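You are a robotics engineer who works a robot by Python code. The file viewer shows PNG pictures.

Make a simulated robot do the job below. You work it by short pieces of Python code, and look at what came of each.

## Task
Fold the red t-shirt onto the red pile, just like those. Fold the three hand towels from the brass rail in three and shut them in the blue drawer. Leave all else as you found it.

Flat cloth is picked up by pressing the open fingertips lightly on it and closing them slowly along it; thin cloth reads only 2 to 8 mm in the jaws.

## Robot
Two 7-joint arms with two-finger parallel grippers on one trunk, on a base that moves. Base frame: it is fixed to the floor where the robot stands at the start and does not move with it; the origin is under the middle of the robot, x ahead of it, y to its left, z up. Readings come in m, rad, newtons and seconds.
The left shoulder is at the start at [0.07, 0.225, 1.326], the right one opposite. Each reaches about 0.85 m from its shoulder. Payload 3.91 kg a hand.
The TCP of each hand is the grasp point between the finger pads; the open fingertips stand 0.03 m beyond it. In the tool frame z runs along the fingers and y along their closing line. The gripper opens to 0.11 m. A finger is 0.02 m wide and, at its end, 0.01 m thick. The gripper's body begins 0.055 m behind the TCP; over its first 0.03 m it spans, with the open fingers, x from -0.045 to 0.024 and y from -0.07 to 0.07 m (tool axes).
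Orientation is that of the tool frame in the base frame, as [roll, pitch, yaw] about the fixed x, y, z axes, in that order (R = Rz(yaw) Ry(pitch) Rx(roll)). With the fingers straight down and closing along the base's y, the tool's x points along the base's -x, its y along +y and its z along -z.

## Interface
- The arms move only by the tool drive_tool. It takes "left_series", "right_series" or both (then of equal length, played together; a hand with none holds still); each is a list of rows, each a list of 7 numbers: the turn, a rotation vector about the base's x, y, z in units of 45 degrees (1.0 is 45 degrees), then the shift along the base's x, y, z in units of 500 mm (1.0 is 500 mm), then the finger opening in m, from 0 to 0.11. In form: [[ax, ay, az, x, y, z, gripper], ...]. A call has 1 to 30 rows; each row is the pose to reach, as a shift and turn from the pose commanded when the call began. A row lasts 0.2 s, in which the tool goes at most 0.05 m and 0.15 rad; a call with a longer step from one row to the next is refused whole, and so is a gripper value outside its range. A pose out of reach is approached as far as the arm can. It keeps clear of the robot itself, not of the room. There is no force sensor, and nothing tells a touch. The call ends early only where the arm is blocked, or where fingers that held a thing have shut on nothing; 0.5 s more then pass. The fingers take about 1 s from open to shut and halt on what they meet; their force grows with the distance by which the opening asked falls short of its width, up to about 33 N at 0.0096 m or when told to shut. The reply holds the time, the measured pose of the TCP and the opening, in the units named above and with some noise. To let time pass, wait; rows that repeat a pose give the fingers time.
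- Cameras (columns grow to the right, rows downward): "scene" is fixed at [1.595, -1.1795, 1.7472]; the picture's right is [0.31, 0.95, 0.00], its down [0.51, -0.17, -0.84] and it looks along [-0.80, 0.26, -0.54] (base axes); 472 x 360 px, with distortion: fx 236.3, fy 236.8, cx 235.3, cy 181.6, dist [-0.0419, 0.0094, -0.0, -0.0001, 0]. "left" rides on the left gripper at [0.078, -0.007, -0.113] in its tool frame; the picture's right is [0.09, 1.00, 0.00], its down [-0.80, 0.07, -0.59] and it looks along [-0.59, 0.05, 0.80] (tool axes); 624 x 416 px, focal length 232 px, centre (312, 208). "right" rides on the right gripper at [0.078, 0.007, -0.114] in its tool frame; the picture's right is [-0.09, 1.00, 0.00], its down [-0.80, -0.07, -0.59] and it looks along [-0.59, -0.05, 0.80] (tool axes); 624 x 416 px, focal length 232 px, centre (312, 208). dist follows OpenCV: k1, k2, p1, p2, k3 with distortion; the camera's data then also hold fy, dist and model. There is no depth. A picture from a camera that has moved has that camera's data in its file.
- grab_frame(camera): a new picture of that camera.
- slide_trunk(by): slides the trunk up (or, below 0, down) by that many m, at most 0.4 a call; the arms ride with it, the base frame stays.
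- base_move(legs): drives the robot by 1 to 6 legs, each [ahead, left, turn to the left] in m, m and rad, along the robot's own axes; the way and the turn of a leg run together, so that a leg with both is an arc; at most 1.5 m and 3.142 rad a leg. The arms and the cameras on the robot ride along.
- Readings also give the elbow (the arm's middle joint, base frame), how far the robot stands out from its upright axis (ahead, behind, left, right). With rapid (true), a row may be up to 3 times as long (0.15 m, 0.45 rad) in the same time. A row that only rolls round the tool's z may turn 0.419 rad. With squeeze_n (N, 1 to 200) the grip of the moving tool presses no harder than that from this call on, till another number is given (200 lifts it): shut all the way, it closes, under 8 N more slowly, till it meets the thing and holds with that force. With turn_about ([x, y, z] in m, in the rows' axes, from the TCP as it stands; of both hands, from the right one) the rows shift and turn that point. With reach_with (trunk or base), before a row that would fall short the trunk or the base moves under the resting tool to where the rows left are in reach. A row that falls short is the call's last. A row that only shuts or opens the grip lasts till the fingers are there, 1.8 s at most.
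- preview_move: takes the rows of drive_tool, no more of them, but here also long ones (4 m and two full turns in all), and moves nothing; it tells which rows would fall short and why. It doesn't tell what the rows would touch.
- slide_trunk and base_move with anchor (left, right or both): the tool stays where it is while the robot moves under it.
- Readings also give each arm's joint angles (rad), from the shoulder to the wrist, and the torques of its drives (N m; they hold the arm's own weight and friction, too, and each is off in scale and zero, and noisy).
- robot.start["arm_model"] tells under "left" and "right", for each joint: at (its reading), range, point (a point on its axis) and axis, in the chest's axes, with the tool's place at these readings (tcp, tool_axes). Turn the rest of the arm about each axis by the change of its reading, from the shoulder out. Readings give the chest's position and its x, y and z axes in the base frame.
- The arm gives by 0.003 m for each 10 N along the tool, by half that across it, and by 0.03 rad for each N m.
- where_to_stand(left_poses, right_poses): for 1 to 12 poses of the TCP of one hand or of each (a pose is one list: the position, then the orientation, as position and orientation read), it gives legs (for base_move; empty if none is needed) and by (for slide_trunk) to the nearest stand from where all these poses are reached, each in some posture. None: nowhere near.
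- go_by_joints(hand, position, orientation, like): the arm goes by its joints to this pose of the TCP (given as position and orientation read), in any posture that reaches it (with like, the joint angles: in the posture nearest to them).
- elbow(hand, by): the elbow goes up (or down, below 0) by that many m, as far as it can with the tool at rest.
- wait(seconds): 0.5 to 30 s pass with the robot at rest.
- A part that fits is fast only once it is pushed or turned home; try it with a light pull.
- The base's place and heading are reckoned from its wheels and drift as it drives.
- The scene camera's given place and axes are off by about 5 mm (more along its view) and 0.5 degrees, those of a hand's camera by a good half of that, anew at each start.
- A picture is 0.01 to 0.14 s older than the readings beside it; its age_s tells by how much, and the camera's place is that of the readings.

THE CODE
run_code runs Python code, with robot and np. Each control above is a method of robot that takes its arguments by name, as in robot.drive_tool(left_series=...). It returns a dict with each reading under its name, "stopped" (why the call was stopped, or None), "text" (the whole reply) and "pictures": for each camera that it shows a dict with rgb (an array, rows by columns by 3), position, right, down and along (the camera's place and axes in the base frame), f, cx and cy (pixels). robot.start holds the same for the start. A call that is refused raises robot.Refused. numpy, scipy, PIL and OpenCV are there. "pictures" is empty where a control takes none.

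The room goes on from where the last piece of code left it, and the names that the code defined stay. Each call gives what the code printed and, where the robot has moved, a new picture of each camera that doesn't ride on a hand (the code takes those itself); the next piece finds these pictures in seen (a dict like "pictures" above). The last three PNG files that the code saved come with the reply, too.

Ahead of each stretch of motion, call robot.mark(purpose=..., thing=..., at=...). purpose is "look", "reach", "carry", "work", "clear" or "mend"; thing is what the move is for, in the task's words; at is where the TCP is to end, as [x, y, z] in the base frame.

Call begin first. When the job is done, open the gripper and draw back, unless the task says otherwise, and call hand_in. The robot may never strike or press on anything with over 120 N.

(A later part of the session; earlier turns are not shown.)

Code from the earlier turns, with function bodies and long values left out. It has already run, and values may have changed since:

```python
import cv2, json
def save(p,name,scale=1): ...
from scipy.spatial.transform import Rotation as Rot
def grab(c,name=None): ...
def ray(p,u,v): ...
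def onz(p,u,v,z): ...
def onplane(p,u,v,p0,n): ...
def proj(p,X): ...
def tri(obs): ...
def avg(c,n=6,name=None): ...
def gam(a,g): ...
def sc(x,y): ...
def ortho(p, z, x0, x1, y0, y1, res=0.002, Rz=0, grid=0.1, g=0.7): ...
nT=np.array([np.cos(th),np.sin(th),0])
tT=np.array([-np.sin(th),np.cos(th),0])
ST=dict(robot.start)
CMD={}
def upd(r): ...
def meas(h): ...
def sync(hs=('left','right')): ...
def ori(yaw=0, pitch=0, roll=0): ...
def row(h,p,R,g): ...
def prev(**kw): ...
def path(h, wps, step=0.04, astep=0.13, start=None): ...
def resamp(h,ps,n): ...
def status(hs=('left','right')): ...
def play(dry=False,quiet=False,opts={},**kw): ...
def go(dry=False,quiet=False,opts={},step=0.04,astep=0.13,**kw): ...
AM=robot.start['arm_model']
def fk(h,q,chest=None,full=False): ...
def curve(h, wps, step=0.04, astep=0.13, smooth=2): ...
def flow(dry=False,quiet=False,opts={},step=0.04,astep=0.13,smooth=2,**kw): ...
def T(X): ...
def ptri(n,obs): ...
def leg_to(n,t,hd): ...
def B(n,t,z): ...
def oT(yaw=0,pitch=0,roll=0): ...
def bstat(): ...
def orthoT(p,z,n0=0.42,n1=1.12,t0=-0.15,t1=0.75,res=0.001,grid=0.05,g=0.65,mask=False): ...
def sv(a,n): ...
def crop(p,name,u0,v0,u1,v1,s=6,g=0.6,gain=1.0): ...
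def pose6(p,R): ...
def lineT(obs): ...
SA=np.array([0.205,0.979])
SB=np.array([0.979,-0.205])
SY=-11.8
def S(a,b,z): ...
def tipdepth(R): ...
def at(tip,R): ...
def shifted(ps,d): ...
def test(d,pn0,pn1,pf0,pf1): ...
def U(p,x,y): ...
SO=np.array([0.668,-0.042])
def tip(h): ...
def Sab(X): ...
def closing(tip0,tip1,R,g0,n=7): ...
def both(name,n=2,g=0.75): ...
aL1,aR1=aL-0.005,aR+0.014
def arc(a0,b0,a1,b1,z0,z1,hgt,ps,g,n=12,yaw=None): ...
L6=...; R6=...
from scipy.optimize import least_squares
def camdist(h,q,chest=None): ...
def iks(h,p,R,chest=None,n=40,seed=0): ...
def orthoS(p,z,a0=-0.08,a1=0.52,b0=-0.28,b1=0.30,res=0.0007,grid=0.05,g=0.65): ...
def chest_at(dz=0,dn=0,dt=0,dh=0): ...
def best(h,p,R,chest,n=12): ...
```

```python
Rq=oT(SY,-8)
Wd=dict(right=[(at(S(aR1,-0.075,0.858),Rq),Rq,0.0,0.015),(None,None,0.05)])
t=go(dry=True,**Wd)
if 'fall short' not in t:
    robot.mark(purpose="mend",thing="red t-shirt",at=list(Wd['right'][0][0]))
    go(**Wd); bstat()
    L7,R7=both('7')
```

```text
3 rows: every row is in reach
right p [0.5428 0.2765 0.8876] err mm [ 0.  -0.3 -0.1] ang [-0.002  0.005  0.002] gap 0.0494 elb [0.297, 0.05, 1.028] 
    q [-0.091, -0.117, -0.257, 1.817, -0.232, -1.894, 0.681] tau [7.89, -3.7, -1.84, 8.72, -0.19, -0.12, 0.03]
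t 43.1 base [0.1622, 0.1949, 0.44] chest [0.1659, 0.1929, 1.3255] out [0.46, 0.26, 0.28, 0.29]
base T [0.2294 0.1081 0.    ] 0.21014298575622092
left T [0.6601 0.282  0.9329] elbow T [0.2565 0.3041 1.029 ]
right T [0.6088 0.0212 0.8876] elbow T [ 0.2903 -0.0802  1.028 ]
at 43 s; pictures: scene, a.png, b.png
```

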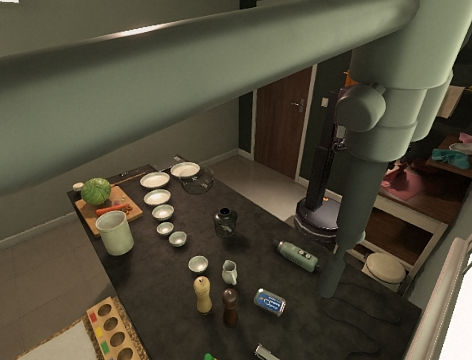

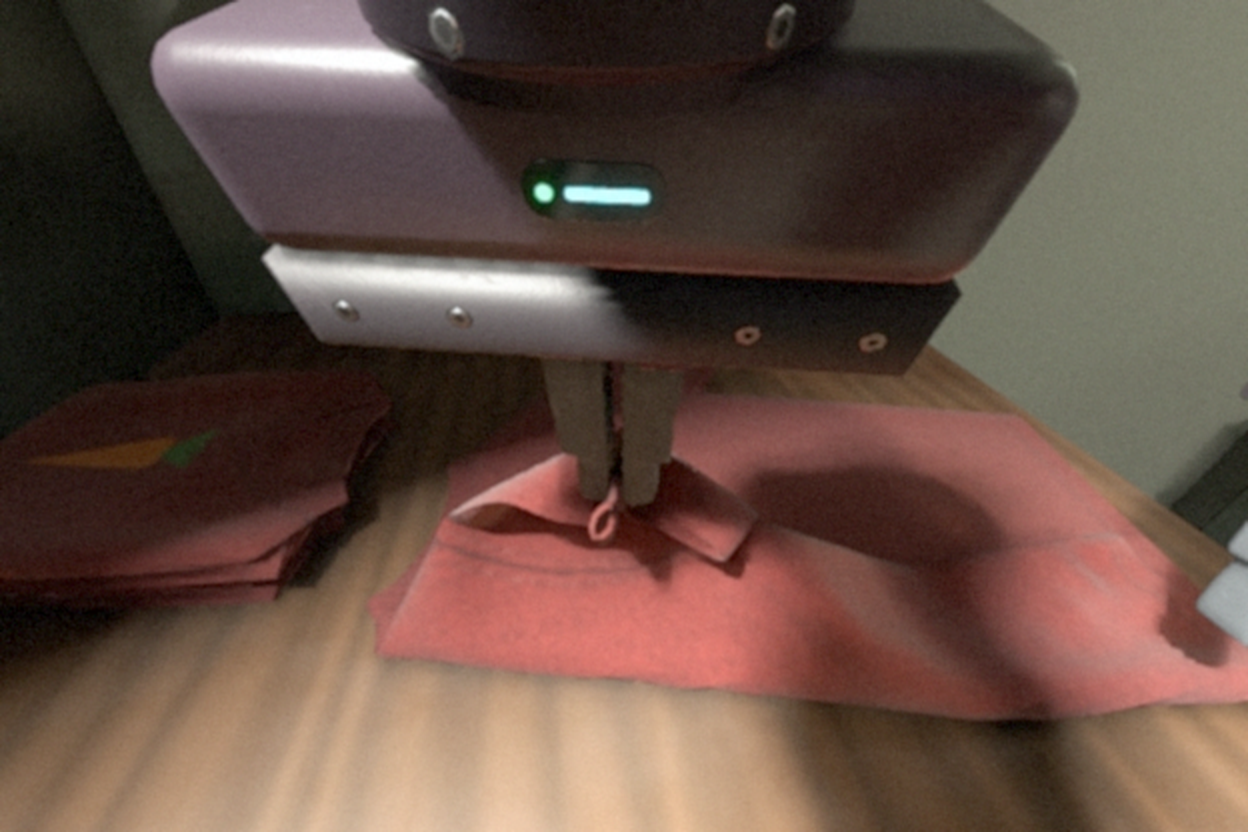

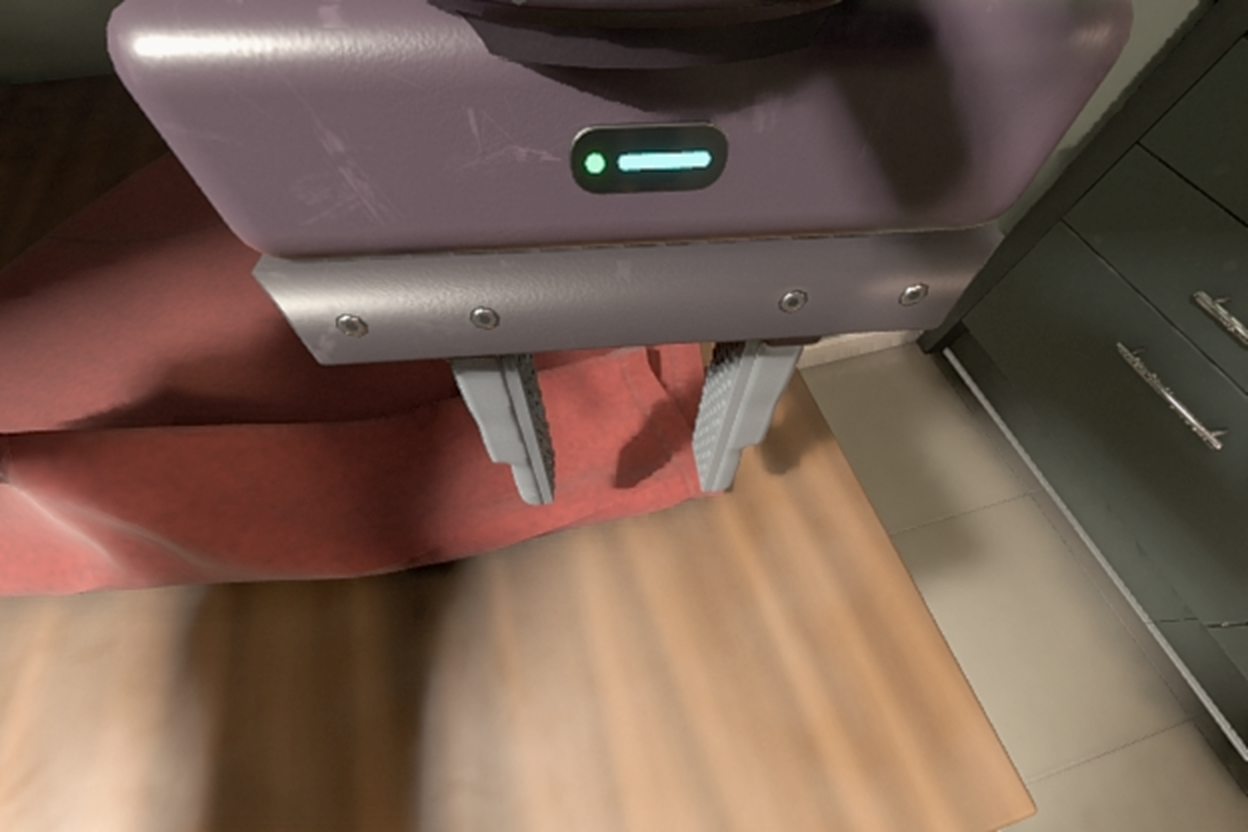

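```python
print(Sab(tip('left')))
print([Sab(onz(*U(R7,x,y),0.806)) for x,y in [(0,595),(350,577),(560,528),(700,497)]])
for pe in [-8,-3,2,7]:
    Rq=oT(SY,pe)
    Wd=dict(left=[(at(S(aL1,-0.010,0.895),Rq),Rq,0.0,0.015),(None,None,0.05)])
    t=go(dry=True,**Wd)
    if 'fall short' not in t: break
print(pe)
```

```text
[ 0.3156 -0.0649  0.9043]
[array([ 0.3049, -0.0864,  0.806 ]), array([ 0.1649, -0.0907,  0.806 ]), array([ 0.0769, -0.0771,  0.806 ]), array([ 0.0126, -0.0679,  0.806 ])]
6 rows: left hand would fall short: row 2, 3, 4, 5, 6 (row 2: the arm would meet the robot's body; short by 0.017 m and 0.105 rad; another posture of the arm reaches the last pose; with reach_with the robot looks for a place from which the rows are in reach)
6 rows: left hand would fall short: row 2, 3, 4, 5, 6 (row 2: the arm would meet the robot's body; short by 0.014 m and 0.07 rad; another posture of the arm reaches the last pose; with reach_with the robot looks for a place from which the rows are in reach)
6 rows: left hand would fall short: row 2, 3, 4, 5, 6 (row 2: the arm would meet the robot's body; short by 0.008 m and 0.035 rad; another posture of the arm reaches the last pose; with reach_with the robot looks for a place from which the rows are in reach)
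6 rows: left hand would fall short: row 3, 4, 5, 6 (row 3: the arm would meet the robot's body; short by 0.011 m and 0.035 rad; another posture of the arm reaches the last pose; with reach_with the robot looks for a place from which the rows are in reach)
7
at 43 s; pictures: scene
```

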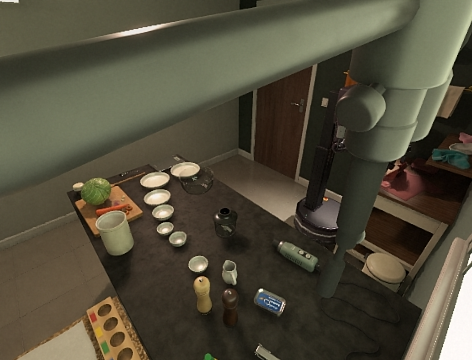

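```python
for pe in [-8,-3,2,5,8]:
    Rq=oT(SY,pe)
    Wd=dict(left=[(at(S(aL1,-0.050,0.878),Rq),Rq,0.0,0.012),(None,None,0.05)])
    t=go(dry=True,**Wd)
    if 'fall short' not in t: break
print(pe)
```

```text
5 rows: left hand would fall short: row 1, 2, 3, 4, 5 (row 1: the arm would meet the robot's body; short by 0.003 m and 0.035 rad; another posture of the arm reaches the last pose; with reach_with the robot looks for a place from which the rows are in reach)
5 rows: left hand would fall short: row 2, 3, 4, 5 (row 2: the arm would meet the robot's body; short by 0.01 m and 0.105 rad; another posture of the arm reaches the last pose; with reach_with the robot looks for a place from which the rows are in reach)
4 rows: left hand would fall short: row 2, 3, 4 (row 2: the arm would meet the robot's body; short by 0.012 m and 0.087 rad; another posture of the arm reaches the last pose; with reach_with the robot looks for a place from which the rows are in reach)
4 rows: left hand would fall short: row 2, 3, 4 (row 2: the arm would meet the robot's body; short by 0.008 m and 0.052 rad; another posture of the arm reaches the last pose; with reach_with the robot looks for a place from which the rows are in reach)
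4 rows: left hand would fall short: row 3, 4 (row 3: the arm would meet the robot's body; short by 0.011 m and 0.052 rad; another posture of the arm reaches the last pose; with reach_with the robot looks for a place from which the rows are in reach)
8
at 43 s; pictures: scene
```

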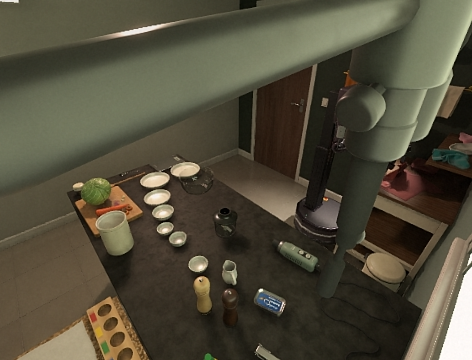

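```python
def swivel(h,p,R,chest=None,q0=None,n=25,dz=0.012):
    # follow the self-motion, raising the elbow outward
    lo,hi=np.array(AM[h]['range']).T; Rm=R.as_matrix(); q=np.array(ST[h+'_joint angles'] if q0 is None else q0,float); out=[]
    sgn=1 if h=='left' else -1
    for q2 in np.arange(-0.1,1.5,0.1):
        def f(x):
            P,M=fk(h,x,chest); return np.r_[P-p,0.2*Rot.from_matrix(M@Rm.T).as_rotvec(),0.05*(x[1]-q2)]
        s=least_squares(f,np.clip(q,lo+1e-3,hi-1e-3),bounds=(lo,hi),max_nfev=80); q=s.x
        out.append((q2,np.linalg.norm(s.fun[:6]),q.copy(),T(fk(h,q,chest,True)[2][3]),camdist(h,q,chest)))
    return out
for pe in [18,0,-15]:
    R=oT(SY,pe); print(pe)
    for q2,e,q,el,cd in swivel('left',at(S(aL1,-0.055,0.89),R),R)[::2]: print('  %.1f %.4f'%(q2,e),q.round(2),el.round(2),round(cd,3))
```

```text
18
  -0.1 0.0000 [-0.07 -0.1   0.17  1.94 -1.17 -1.54  0.78] [0.3  0.3  1.03] 0.083
  0.1 0.0012 [ 0.02  0.07 -0.41  1.89  1.47 -1.58 -1.24] [0.32 0.34 1.03] 0.082
  0.3 0.0058 [ 0.05  0.16 -0.48  1.89  1.47 -1.64 -1.15] [0.33 0.37 1.03] 0.081
  0.5 0.0099 [ 0.07  0.22 -0.54  1.89  1.47 -1.68 -1.08] [0.34 0.38 1.03] 0.081
  0.7 0.0137 [ 0.1   0.27 -0.59  1.89  1.47 -1.71 -1.02] [0.35 0.4  1.04] 0.081
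  0.9 0.0171 [ 0.12  0.31 -0.64  1.9   1.47 -1.74 -0.97] [0.35 0.41 1.04] 0.082
  1.1 0.0203 [ 0.14  0.35 -0.68  1.9   1.47 -1.76 -0.93] [0.36 0.42 1.04] 0.082
  1.3 0.0233 [ 0.16  0.38 -0.72  1.91  1.47 -1.78 -0.89] [0.36 0.43 1.05] 0.083
0
  -0.1 0.0000 [ 0.04 -0.1  -0.    1.81 -0.34 -1.87  0.13] [0.33 0.3  1.03] 0.057
  0.1 0.0000 [ 0.07  0.1  -0.28  1.81  0.4  -1.87 -0.32] [0.34 0.35 1.03] 0.058
  0.3 0.0000 [ 0.25  0.3  -0.61  1.71  1.15 -2.   -0.75] [0.39 0.41 1.05] 0.066
  0.5 0.0025 [ 0.27  0.32 -0.66  1.71  1.21 -2.01 -0.78] [0.39 0.41 1.05] 0.068
  0.7 0.0051 [ 0.28  0.34 -0.68  1.71  1.25 -2.01 -0.79] [0.39 0.42 1.05] 0.069
  0.9 0.0076 [ 0.28  0.35 -0.7   1.72  1.28 -2.01 -0.79] [0.39 0.42 1.06] 0.07
  1.1 0.0101 [ 0.29  0.37 -0.72  1.72  1.3  -2.01 -0.8 ] [0.4  0.42 1.06] 0.072
  1.3 0.0126 [ 0.3   0.38 -0.75  1.73  1.33 -2.01 -0.8 ] [0.4  0.43 1.06] 0.073
-15
  -0.1 0.0136 [ 0.19 -0.04 -0.11  1.61 -0.08 -2.01 -0.01] [0.37 0.32 1.03] 0.042
  0.1 0.0137 [ 0.19  0.02 -0.19  1.61  0.1  -2.01 -0.12] [0.38 0.33 1.04] 0.043
  0.3 0.0149 [ 0.2   0.06 -0.26  1.61  0.25 -2.01 -0.21] [0.38 0.34 1.04] 0.044
  0.5 0.0167 [ 0.21  0.1  -0.32  1.61  0.36 -2.01 -0.28] [0.38 0.35 1.04] 0.046
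  0.7 0.0186 [ 0.22  0.12 -0.36  1.61  0.46 -2.01 -0.33] [0.38 0.36 1.04] 0.047
  0.9 0.0206 [ 0.23  0.15 -0.4   1.61  0.53 -2.01 -0.37] [0.39 0.36 1.04] 0.049
  1.1 0.0226 [ 0.23  0.17 -0.43  1.61  0.59 -2.01 -0.41] [0.39 0.37 1.04] 0.05
  1.3 0.0246 [ 0.24  0.19 -0.46  1.62  0.65 -2.01 -0.44] [0.39 0.38 1.04] 0.051
at 43 s; pictures: none, as the robot has not moved
```

```python
robot.mark(purpose="clear",thing="red t-shirt",at=list(CMD['left'][0]))
go(left=[(None,None,0.05)])
L8,R8=both('8')
sv(orthoS(L8,0.806),'c.png')
```

```text
left p [0.4779 0.5337 0.9337] err mm [-0.4 -0.2 -0.2] ang [ 0.     0.001 -0.005] gap 0.0502 elb [0.104, 0.383, 1.029] 
    q [-0.213, -0.091, 0.037, 2.084, -0.469, -1.566, 0.195] tau [4.62, -1.56, -1.92, 10.07, 0.21, 0.1, -0.06]
t 44.9 base [0.1622, 0.1949, 0.44] chest [0.1659, 0.1929, 1.3255] out [0.46, 0.26, 0.28, 0.29]
at 45 s; pictures: scene, a.png, b.png, c.png
```

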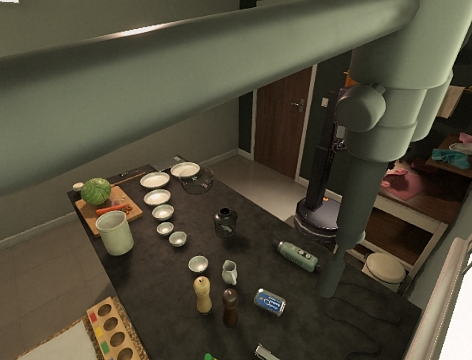

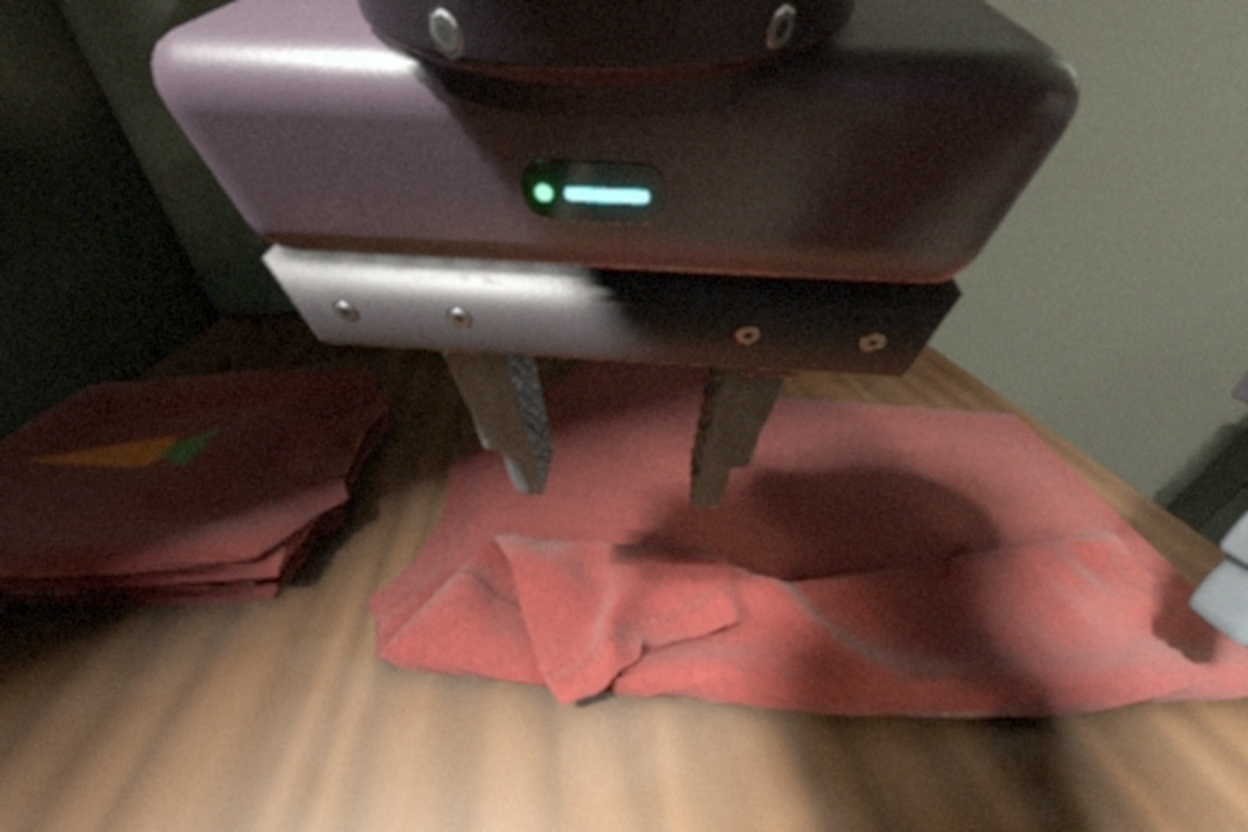

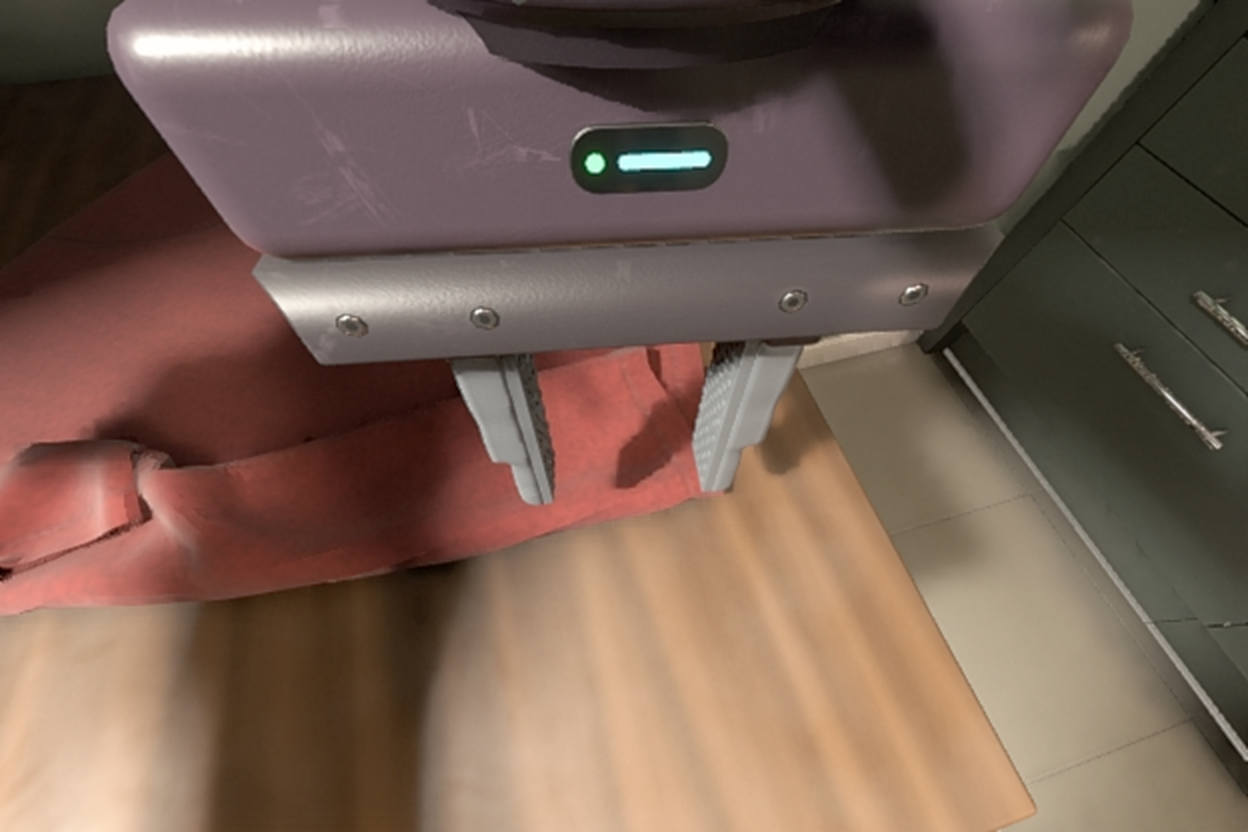

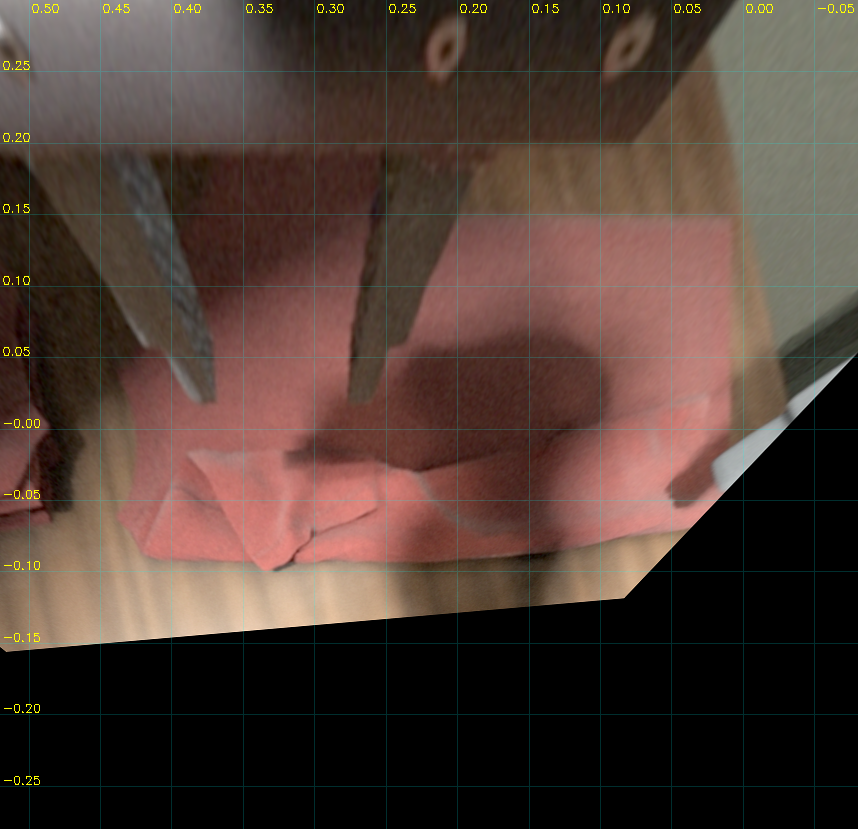

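```python
def farplan(pL,pR):
    RL=oT(SY,pL);RR=oT(SY,pR)
    l=path('left',[(at(S(0.32,0.226,0.85),RL),RL,0.042),(at(S(0.32,0.226,0.803),RL),RL,0.042)],0.1,0.3)
    r=path('right',[(at(S(0.036,0.146,0.85),RR),RR,0.042),(at(S(0.036,0.146,0.803),RR),RR,0.042)],0.1,0.3)
    for s,b,z in [(0.3,0.19,0.86),(0.65,0.125,0.915),(1,0.057,0.923)]:
        R=oT(SY,pL+(90-pL)*s); l.append((at(S(0.315,b,z),R),R,0))
    for s,b,z in [(0.3,0.138,0.825),(0.65,0.115,0.85),(1,0.088,0.858)]:
        R=oT(SY,pR+(60-pR)*s); r.append((at(S(0.05,b,z),R),R,0))
    return l,r
for pL,pR in [(20,0),(25,5),(30,10),(35,15)]:
    l,r=farplan(pL,pR); print(pL,pR)
    play(dry=True,left=l); play(dry=True,right=r)
```

```text
20 0
7 rows: left hand would fall short: row 4 (row 4: the arm is stretched; short by 0.01 m and 0.0 rad; another posture of the arm reaches the last pose; with reach_with the robot looks for a place from which the rows are in reach)
7 rows: every row is in reach
25 5
7 rows: every row is in reach
7 rows: every row is in reach
30 10
7 rows: every row is in reach
7 rows: every row is in reach
35 15
7 rows: every row is in reach
7 rows: every row is in reach
at 45 s; pictures: scene
```

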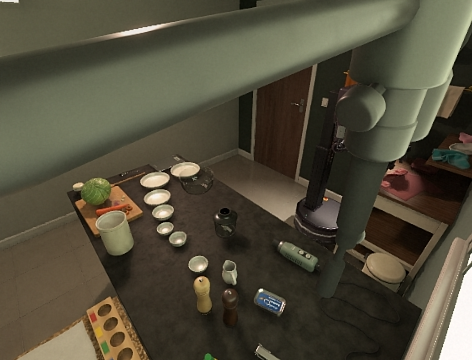

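```python
RL=oT(SY,30);RR=oT(SY,5)
W=dict(left=[(at(S(0.32,0.08,0.865),oT(SY,35)),oT(SY,35),0.042),(at(S(0.32,0.218,0.83),RL),RL,0.042)],right=[(at(S(0.04,0.05,0.86),RR),RR,0.042),(at(S(0.038,0.14,0.835),RR),RR,0.042)])
t=flow(dry=True,step=0.03,**W)
if 'fall short' not in t:
    robot.mark(purpose="reach",thing="red t-shirt",at=list(at(S(0.32,0.226,0.803),RL)))
    flow(step=0.03,**W); bstat()
    L9,R9=both('9',n=6,g=0.6)
    sv(np.concatenate([orthoS(L9,0.803,0.18,0.48,0.05,0.35,res=0.0005,grid=0.02),orthoS(R9,0.803,-0.08,0.22,0.0,0.30,res=0.0005,grid=0.02)],1),'c.png')
```

```text
10 rows: every row is in reach
left p [0.7484 0.6019 0.8554] err mm [ 0.5 -0.3 -0.6] ang [-0.003 -0.002 -0.004] gap 0.0413 elb [0.308, 0.4989, 1.093] 
    q [0.621, -0.007, -0.227, 0.824, -0.188, -0.892, 0.197] tau [14.3, -2.34, 0.65, 10.3, 0.2, 0.31, -0.09]
right p [0.7494 0.3128 0.8643] err mm [ 1.1  0.2 -0.6] ang [-0.     0.003  0.003] gap 0.0434 elb [0.444, 0.089, 1.061] 
    q [0.428, -0.037, -0.176, 1.187, -0.216, -1.532, 0.593] tau [17.07, -2.4, 0.72, 9.14, 0.0, -0.01, -0.06]
t 48.0 base [0.1622, 0.1949, 0.44] chest [0.1688, 0.1938, 1.3255] out [0.73, 0.26, 0.28, 0.28]
base T [0.2294 0.1081 0.    ] 0.21014298575622092
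left T [0.9327 0.2292 0.8554] elbow T [0.49  0.322 1.093]
right T [ 0.8114 -0.0332  0.8643] elbow T [ 0.44  -0.107  1.061]
at 48 s; pictures: scene, a.png, b.png, c.png
```

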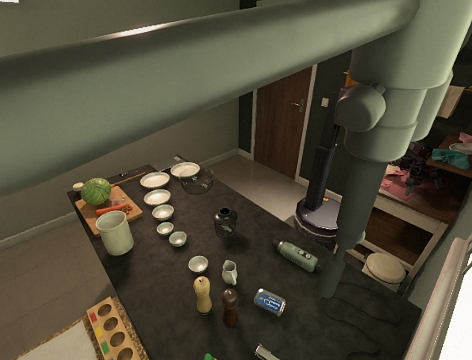

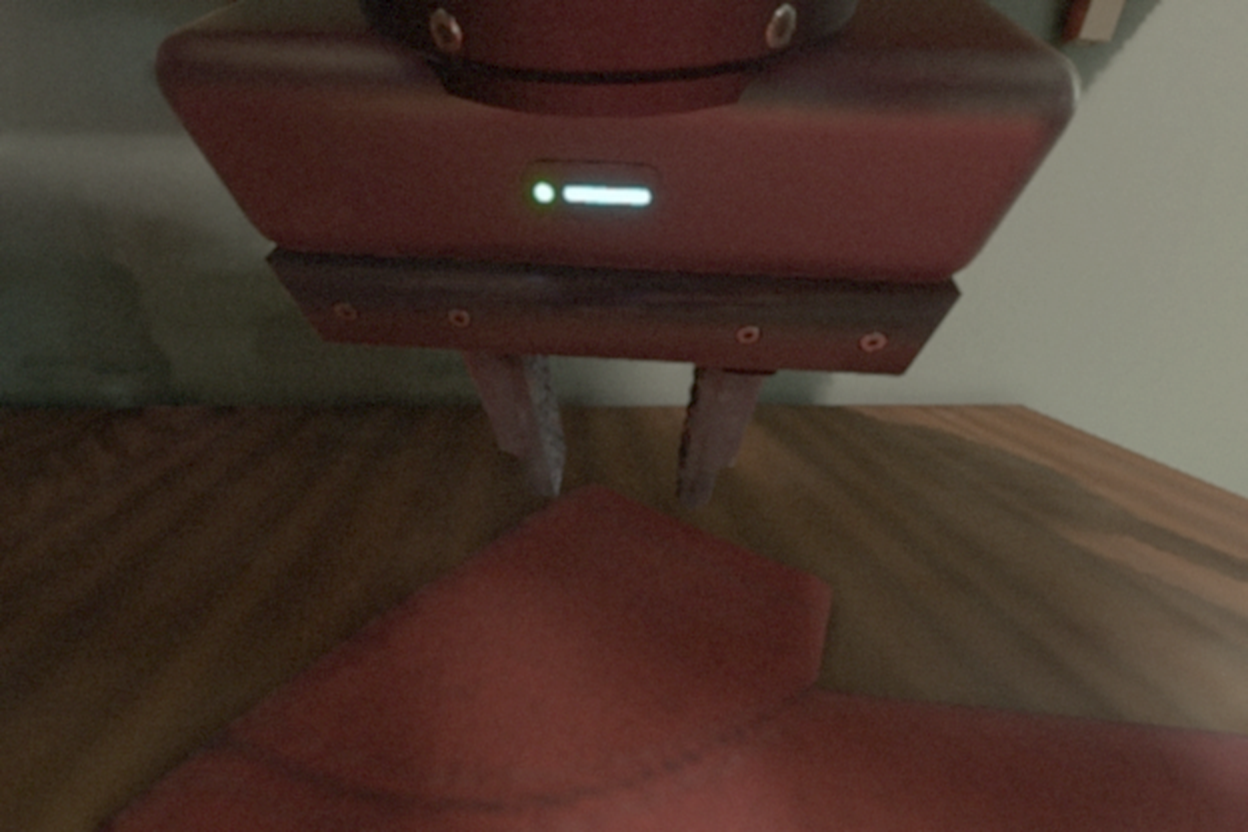

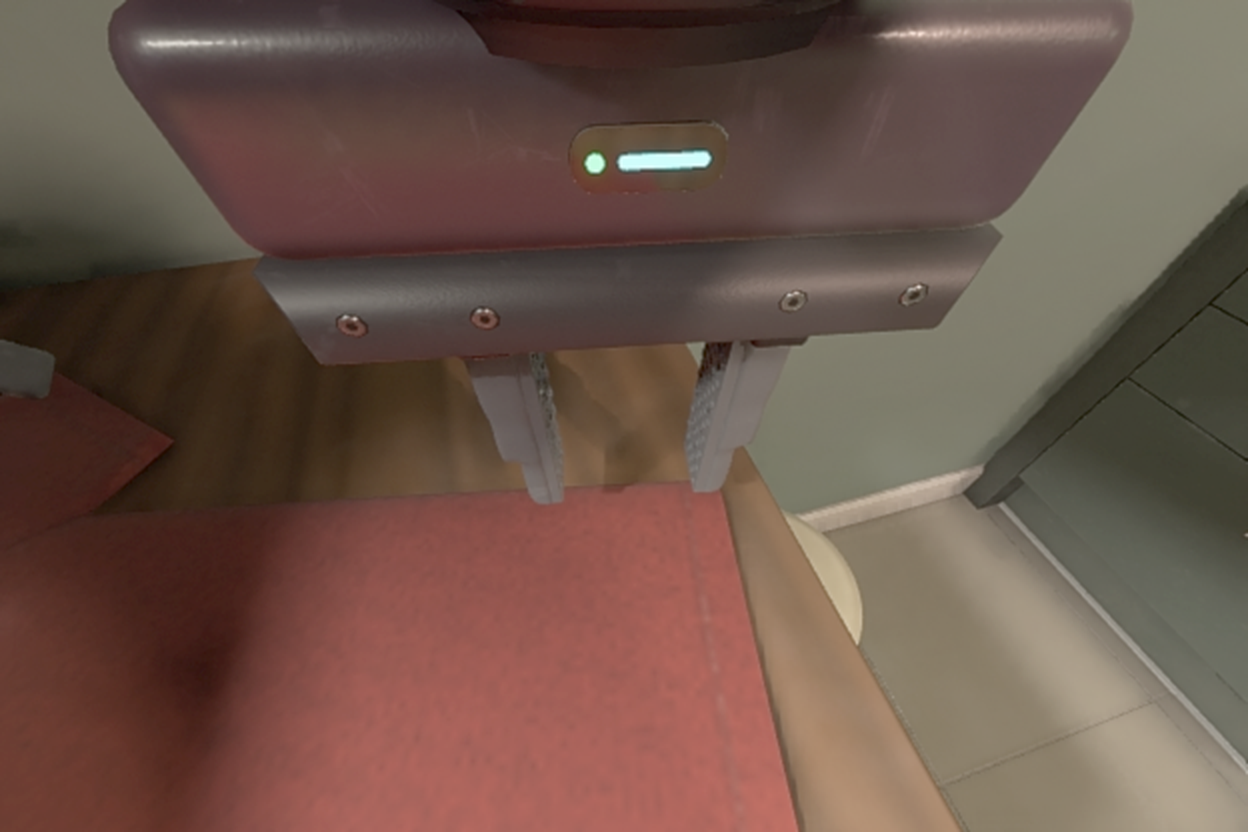

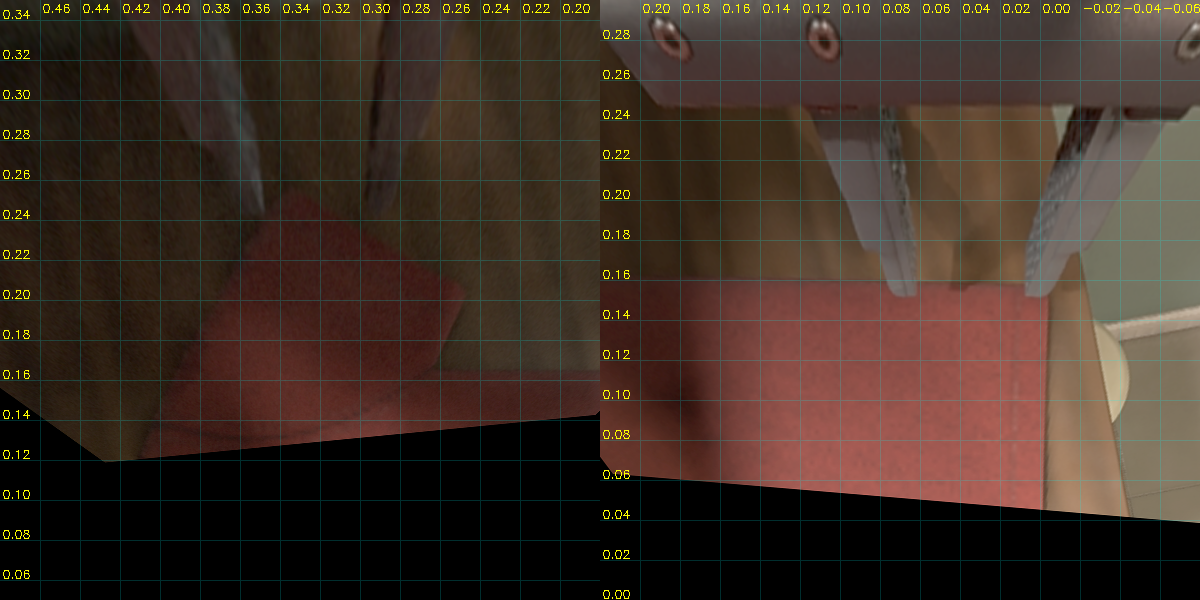

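```python
ZC=0.8016
def ztouch(R,press=0.0024,z=None): return (ZC if z is None else z)+0.01*abs(R.as_matrix()[2,0])-press
RL=oT(SY,28)
aL,rL,aR,rR=0.319,0.229,0.033,0.150
zl,zr=ztouch(RL),ztouch(RR)
go(left=[(at(S(aL,rL,zl+0.008),RL),RL,0.042,0.012),(at(S(aL,rL,zl),RL),RL,0.042,0.008)],right=[(at(S(aR,rR,zr+0.008),RR),RR,0.042,0.012),(at(S(aR,rR,zr),RR),RR,0.042,0.008)])
e={h:(meas(h)[0]-CMD[h][0])[2] for h in('left','right')}; print(e)
zl+=min(0,e['left']-0.002) if e['left']<0.0015 else max(0,e['left']-0.003)
zr+=min(0,e['right']-0.002) if e['right']<0.0015 else max(0,e['right']-0.003)
robot.mark(purpose="work",thing="red t-shirt",at=list(at(S(aL-0.005,rL,zl),RL)))
pl=closing(S(aL,rL,zl),S(aL-0.005,rL,zl),RL,0.042); pr=closing(S(aR,rR,zr),S(aR+0.014,rR,zr),RR,0.042)
play(left=pl+[pl[-1]],right=pr+[pr[-1]])
L10,R10=both('10',g=0.6)
```

```text
left p [0.7617 0.6042 0.8331] err mm [1.9 0.3 2.7] ang [-0.001 -0.002 -0.003] gap 0.0413 elb [0.344, 0.501, 1.126] 
    q [0.777, -0.051, -0.229, 0.508, -0.159, -0.775, 0.168] tau [13.0, -3.61, 0.16, 6.72, -0.14, -0.08, -0.14]
right p [0.7599 0.3105 0.8324] err mm [0.7 0.5 2.4] ang [-0.005 -0.005  0.003] gap 0.0422 elb [0.456, 0.09, 1.067] 
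    q [0.469, -0.021, -0.195, 1.04, -0.197, -1.419, 0.583] tau [15.52, -2.26, 0.89, 6.64, -0.01, 0.08, -0.05]
t 49.5 base [0.1622, 0.1949, 0.44] chest [0.1669, 0.1931, 1.3256] out [0.74, 0.26, 0.28, 0.28]
{'left': np.float64(0.0027168565863732175), 'right': np.float64(0.0024426016297710573)}
left p [0.7634 0.5999 0.8331] err mm [2.5 0.9 2.7] ang [ 0.002 -0.003 -0.004] gap 0.0034 elb [0.344, 0.499, 1.125] 
    q [0.773, -0.056, -0.239, 0.515, -0.15, -0.777, 0.168] tau [12.48, -3.21, 0.29, 7.23, -0.08, -0.1, -0.12]
right p [0.7577 0.3235 0.8325] err mm [ 1.7 -0.1  2.5] ang [-0.     0.     0.003] gap 0.0048 elb [0.459, 0.098, 1.071] 
    q [0.492, -0.04, -0.209, 1.009, -0.185, -1.412, 0.59] tau [14.74, -2.61, 0.01, 6.55, -0.11, 0.13, -0.05]
t 51.5 base [0.1622, 0.1949, 0.44] chest [0.1674, 0.193, 1.3255] out [0.74, 0.26, 0.28, 0.28]
at 52 s; pictures: scene, a.png, b.png
```

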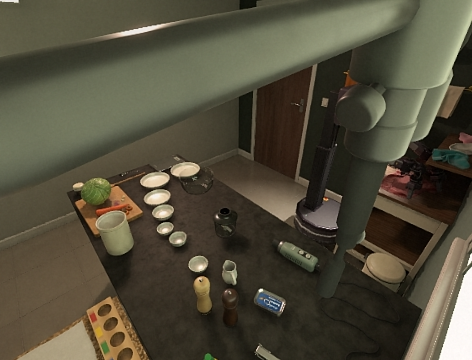

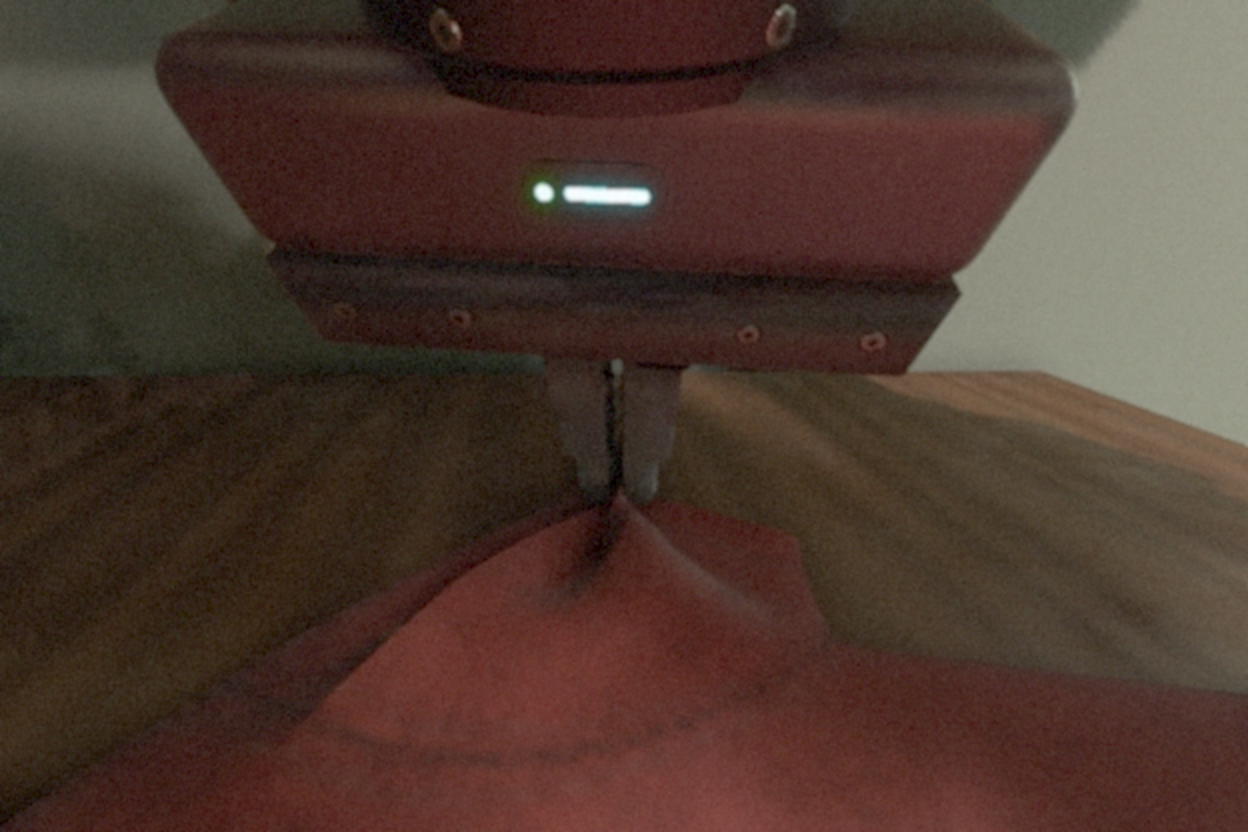

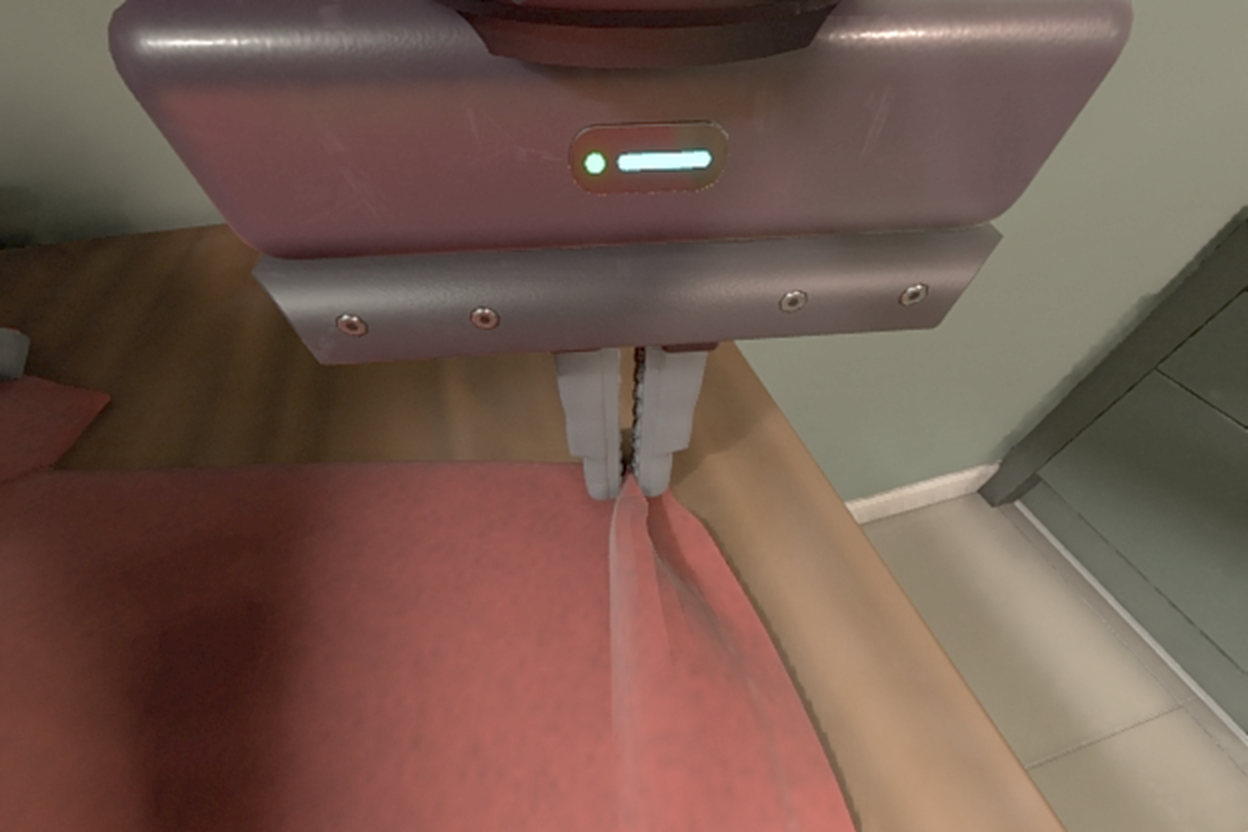

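```python
aL1,aR1=aL-0.005,aR+0.014
def keyarc(a,keys,n):
    from scipy.interpolate import PchipInterpolator
    k=np.array(keys); f=PchipInterpolator(k[:,0],k[:,1:]); out=[]
    for s in np.linspace(0,1,n+1)[1:]:
        b,z,p=f(s); R=oT(SY,p); out.append((at(S(a,b,z),R),R,0.0))
    return out
AL=keyarc(aL1,[(0,rL,0.806,28),(0.3,0.195,0.86,44),(0.65,0.13,0.912,63),(1,0.065,0.925,80)],13)
AR=keyarc(aR1,[(0,rR,0.803,5),(0.3,0.141,0.827,20),(0.65,0.119,0.851,40),(1,0.094,0.859,58)],13)
t=play(dry=True,left=AL,right=AR)
if 'fall short' not in t:
    robot.mark(purpose="work",thing="red t-shirt",at=list(AL[-1][0]))
    play(left=AL,right=AR); bstat()
    L11,R11=both('11',g=0.6)
```

```text
13 rows: every row is in reach
left p [0.5856 0.5576 0.93  ] err mm [-0.5 -0.5 -0.2] ang [ 0.001  0.002 -0.   ] gap 0.0032 elb [0.053, 0.461, 1.038] 
    q [-0.262, 0.243, -0.281, 1.737, 0.103, -0.037, 0.168] tau [5.06, -0.02, 1.76, 10.57, 0.38, 0.78, -0.13]
right p [0.6787 0.3053 0.8746] err mm [-0.5 -0.3 -0.3] ang [-0.005  0.004  0.002] gap 0.0046 elb [0.482, -0.046, 1.079] 
    q [0.442, 0.49, -1.433, 1.58, 1.007, -0.962, 0.717] tau [12.18, -1.22, 7.55, 6.59, 1.06, 0.7, -0.08]
t 55.2 base [0.1622, 0.1949, 0.44] chest [0.1663, 0.1928, 1.3252] out [0.57, 0.26, 0.36, 0.42]
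base T [0.2294 0.1081 0.    ] 0.21014298575622092
left T [0.7664 0.2579 0.93  ] elbow T [0.2429 0.3954 1.038 ]
right T [ 0.7441 -0.0101  0.8746] elbow T [ 0.4174 -0.2454  1.079 ]
at 55 s; pictures: scene, a.png, b.png
```

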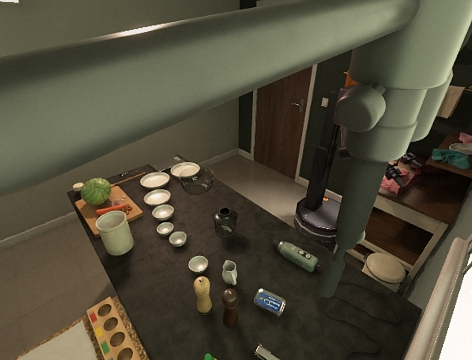

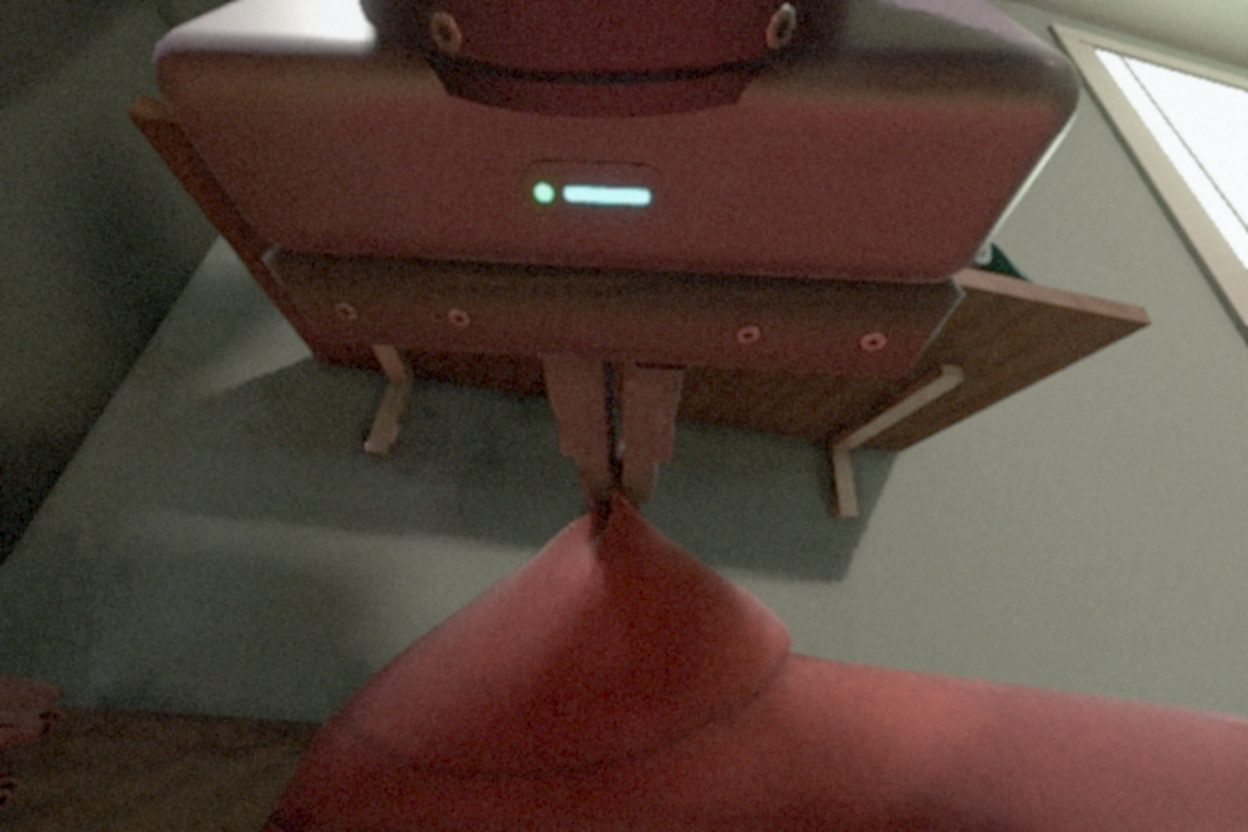

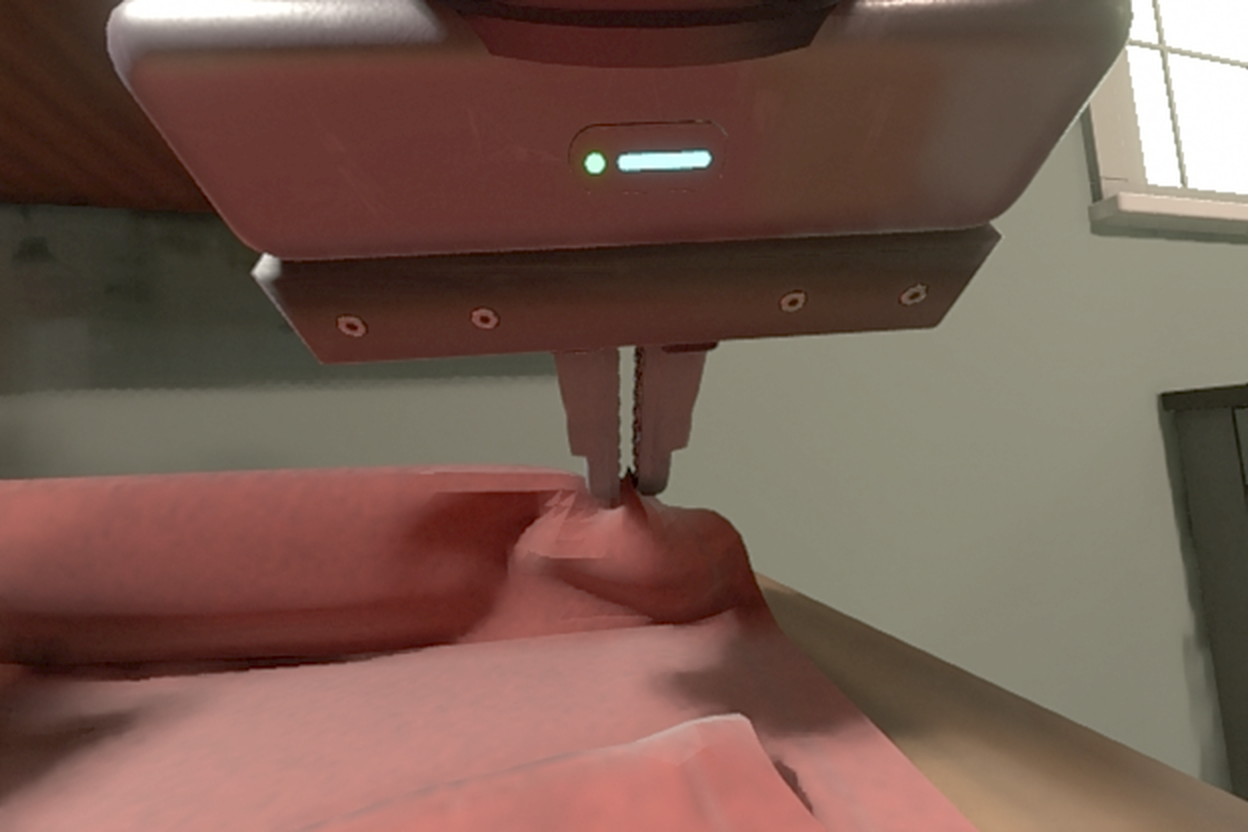

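```python
print([Sab(onz(*U(R11,x,y),0.804)).round(3) for x,y in [(100,675),(350,655),(600,628),(735,610),(775,620),(980,830)]])
print([Sab(onz(*U(R11,x,y),0.815)).round(3) for x,y in [(100,675),(350,655),(600,628),(745,715),(310,830)]])
crop(dict(rgb=np.rot90(avg('right',4)['rgb'],2)),'a.png',170,210,430,390,s=5,g=0.8)
S1=avg('scene',8,'S1'); crop(S1,'b.png',370,135,472,225,s=10,g=0.6)
```

```text
[array([0.23 , 0.103, 0.804]), array([0.145, 0.101, 0.804]), array([0.058, 0.105, 0.804]), array([0.007, 0.111, 0.804]), array([-0.004,  0.098,  0.804]), array([-0.003,  0.007,  0.804])]
[array([0.2  , 0.074, 0.815]), array([0.13 , 0.072, 0.815]), array([0.058, 0.076, 0.815]), array([0.029, 0.025, 0.815]), array([0.101, 0.007, 0.815])]
at 55 s; pictures: a.png, b.png
```

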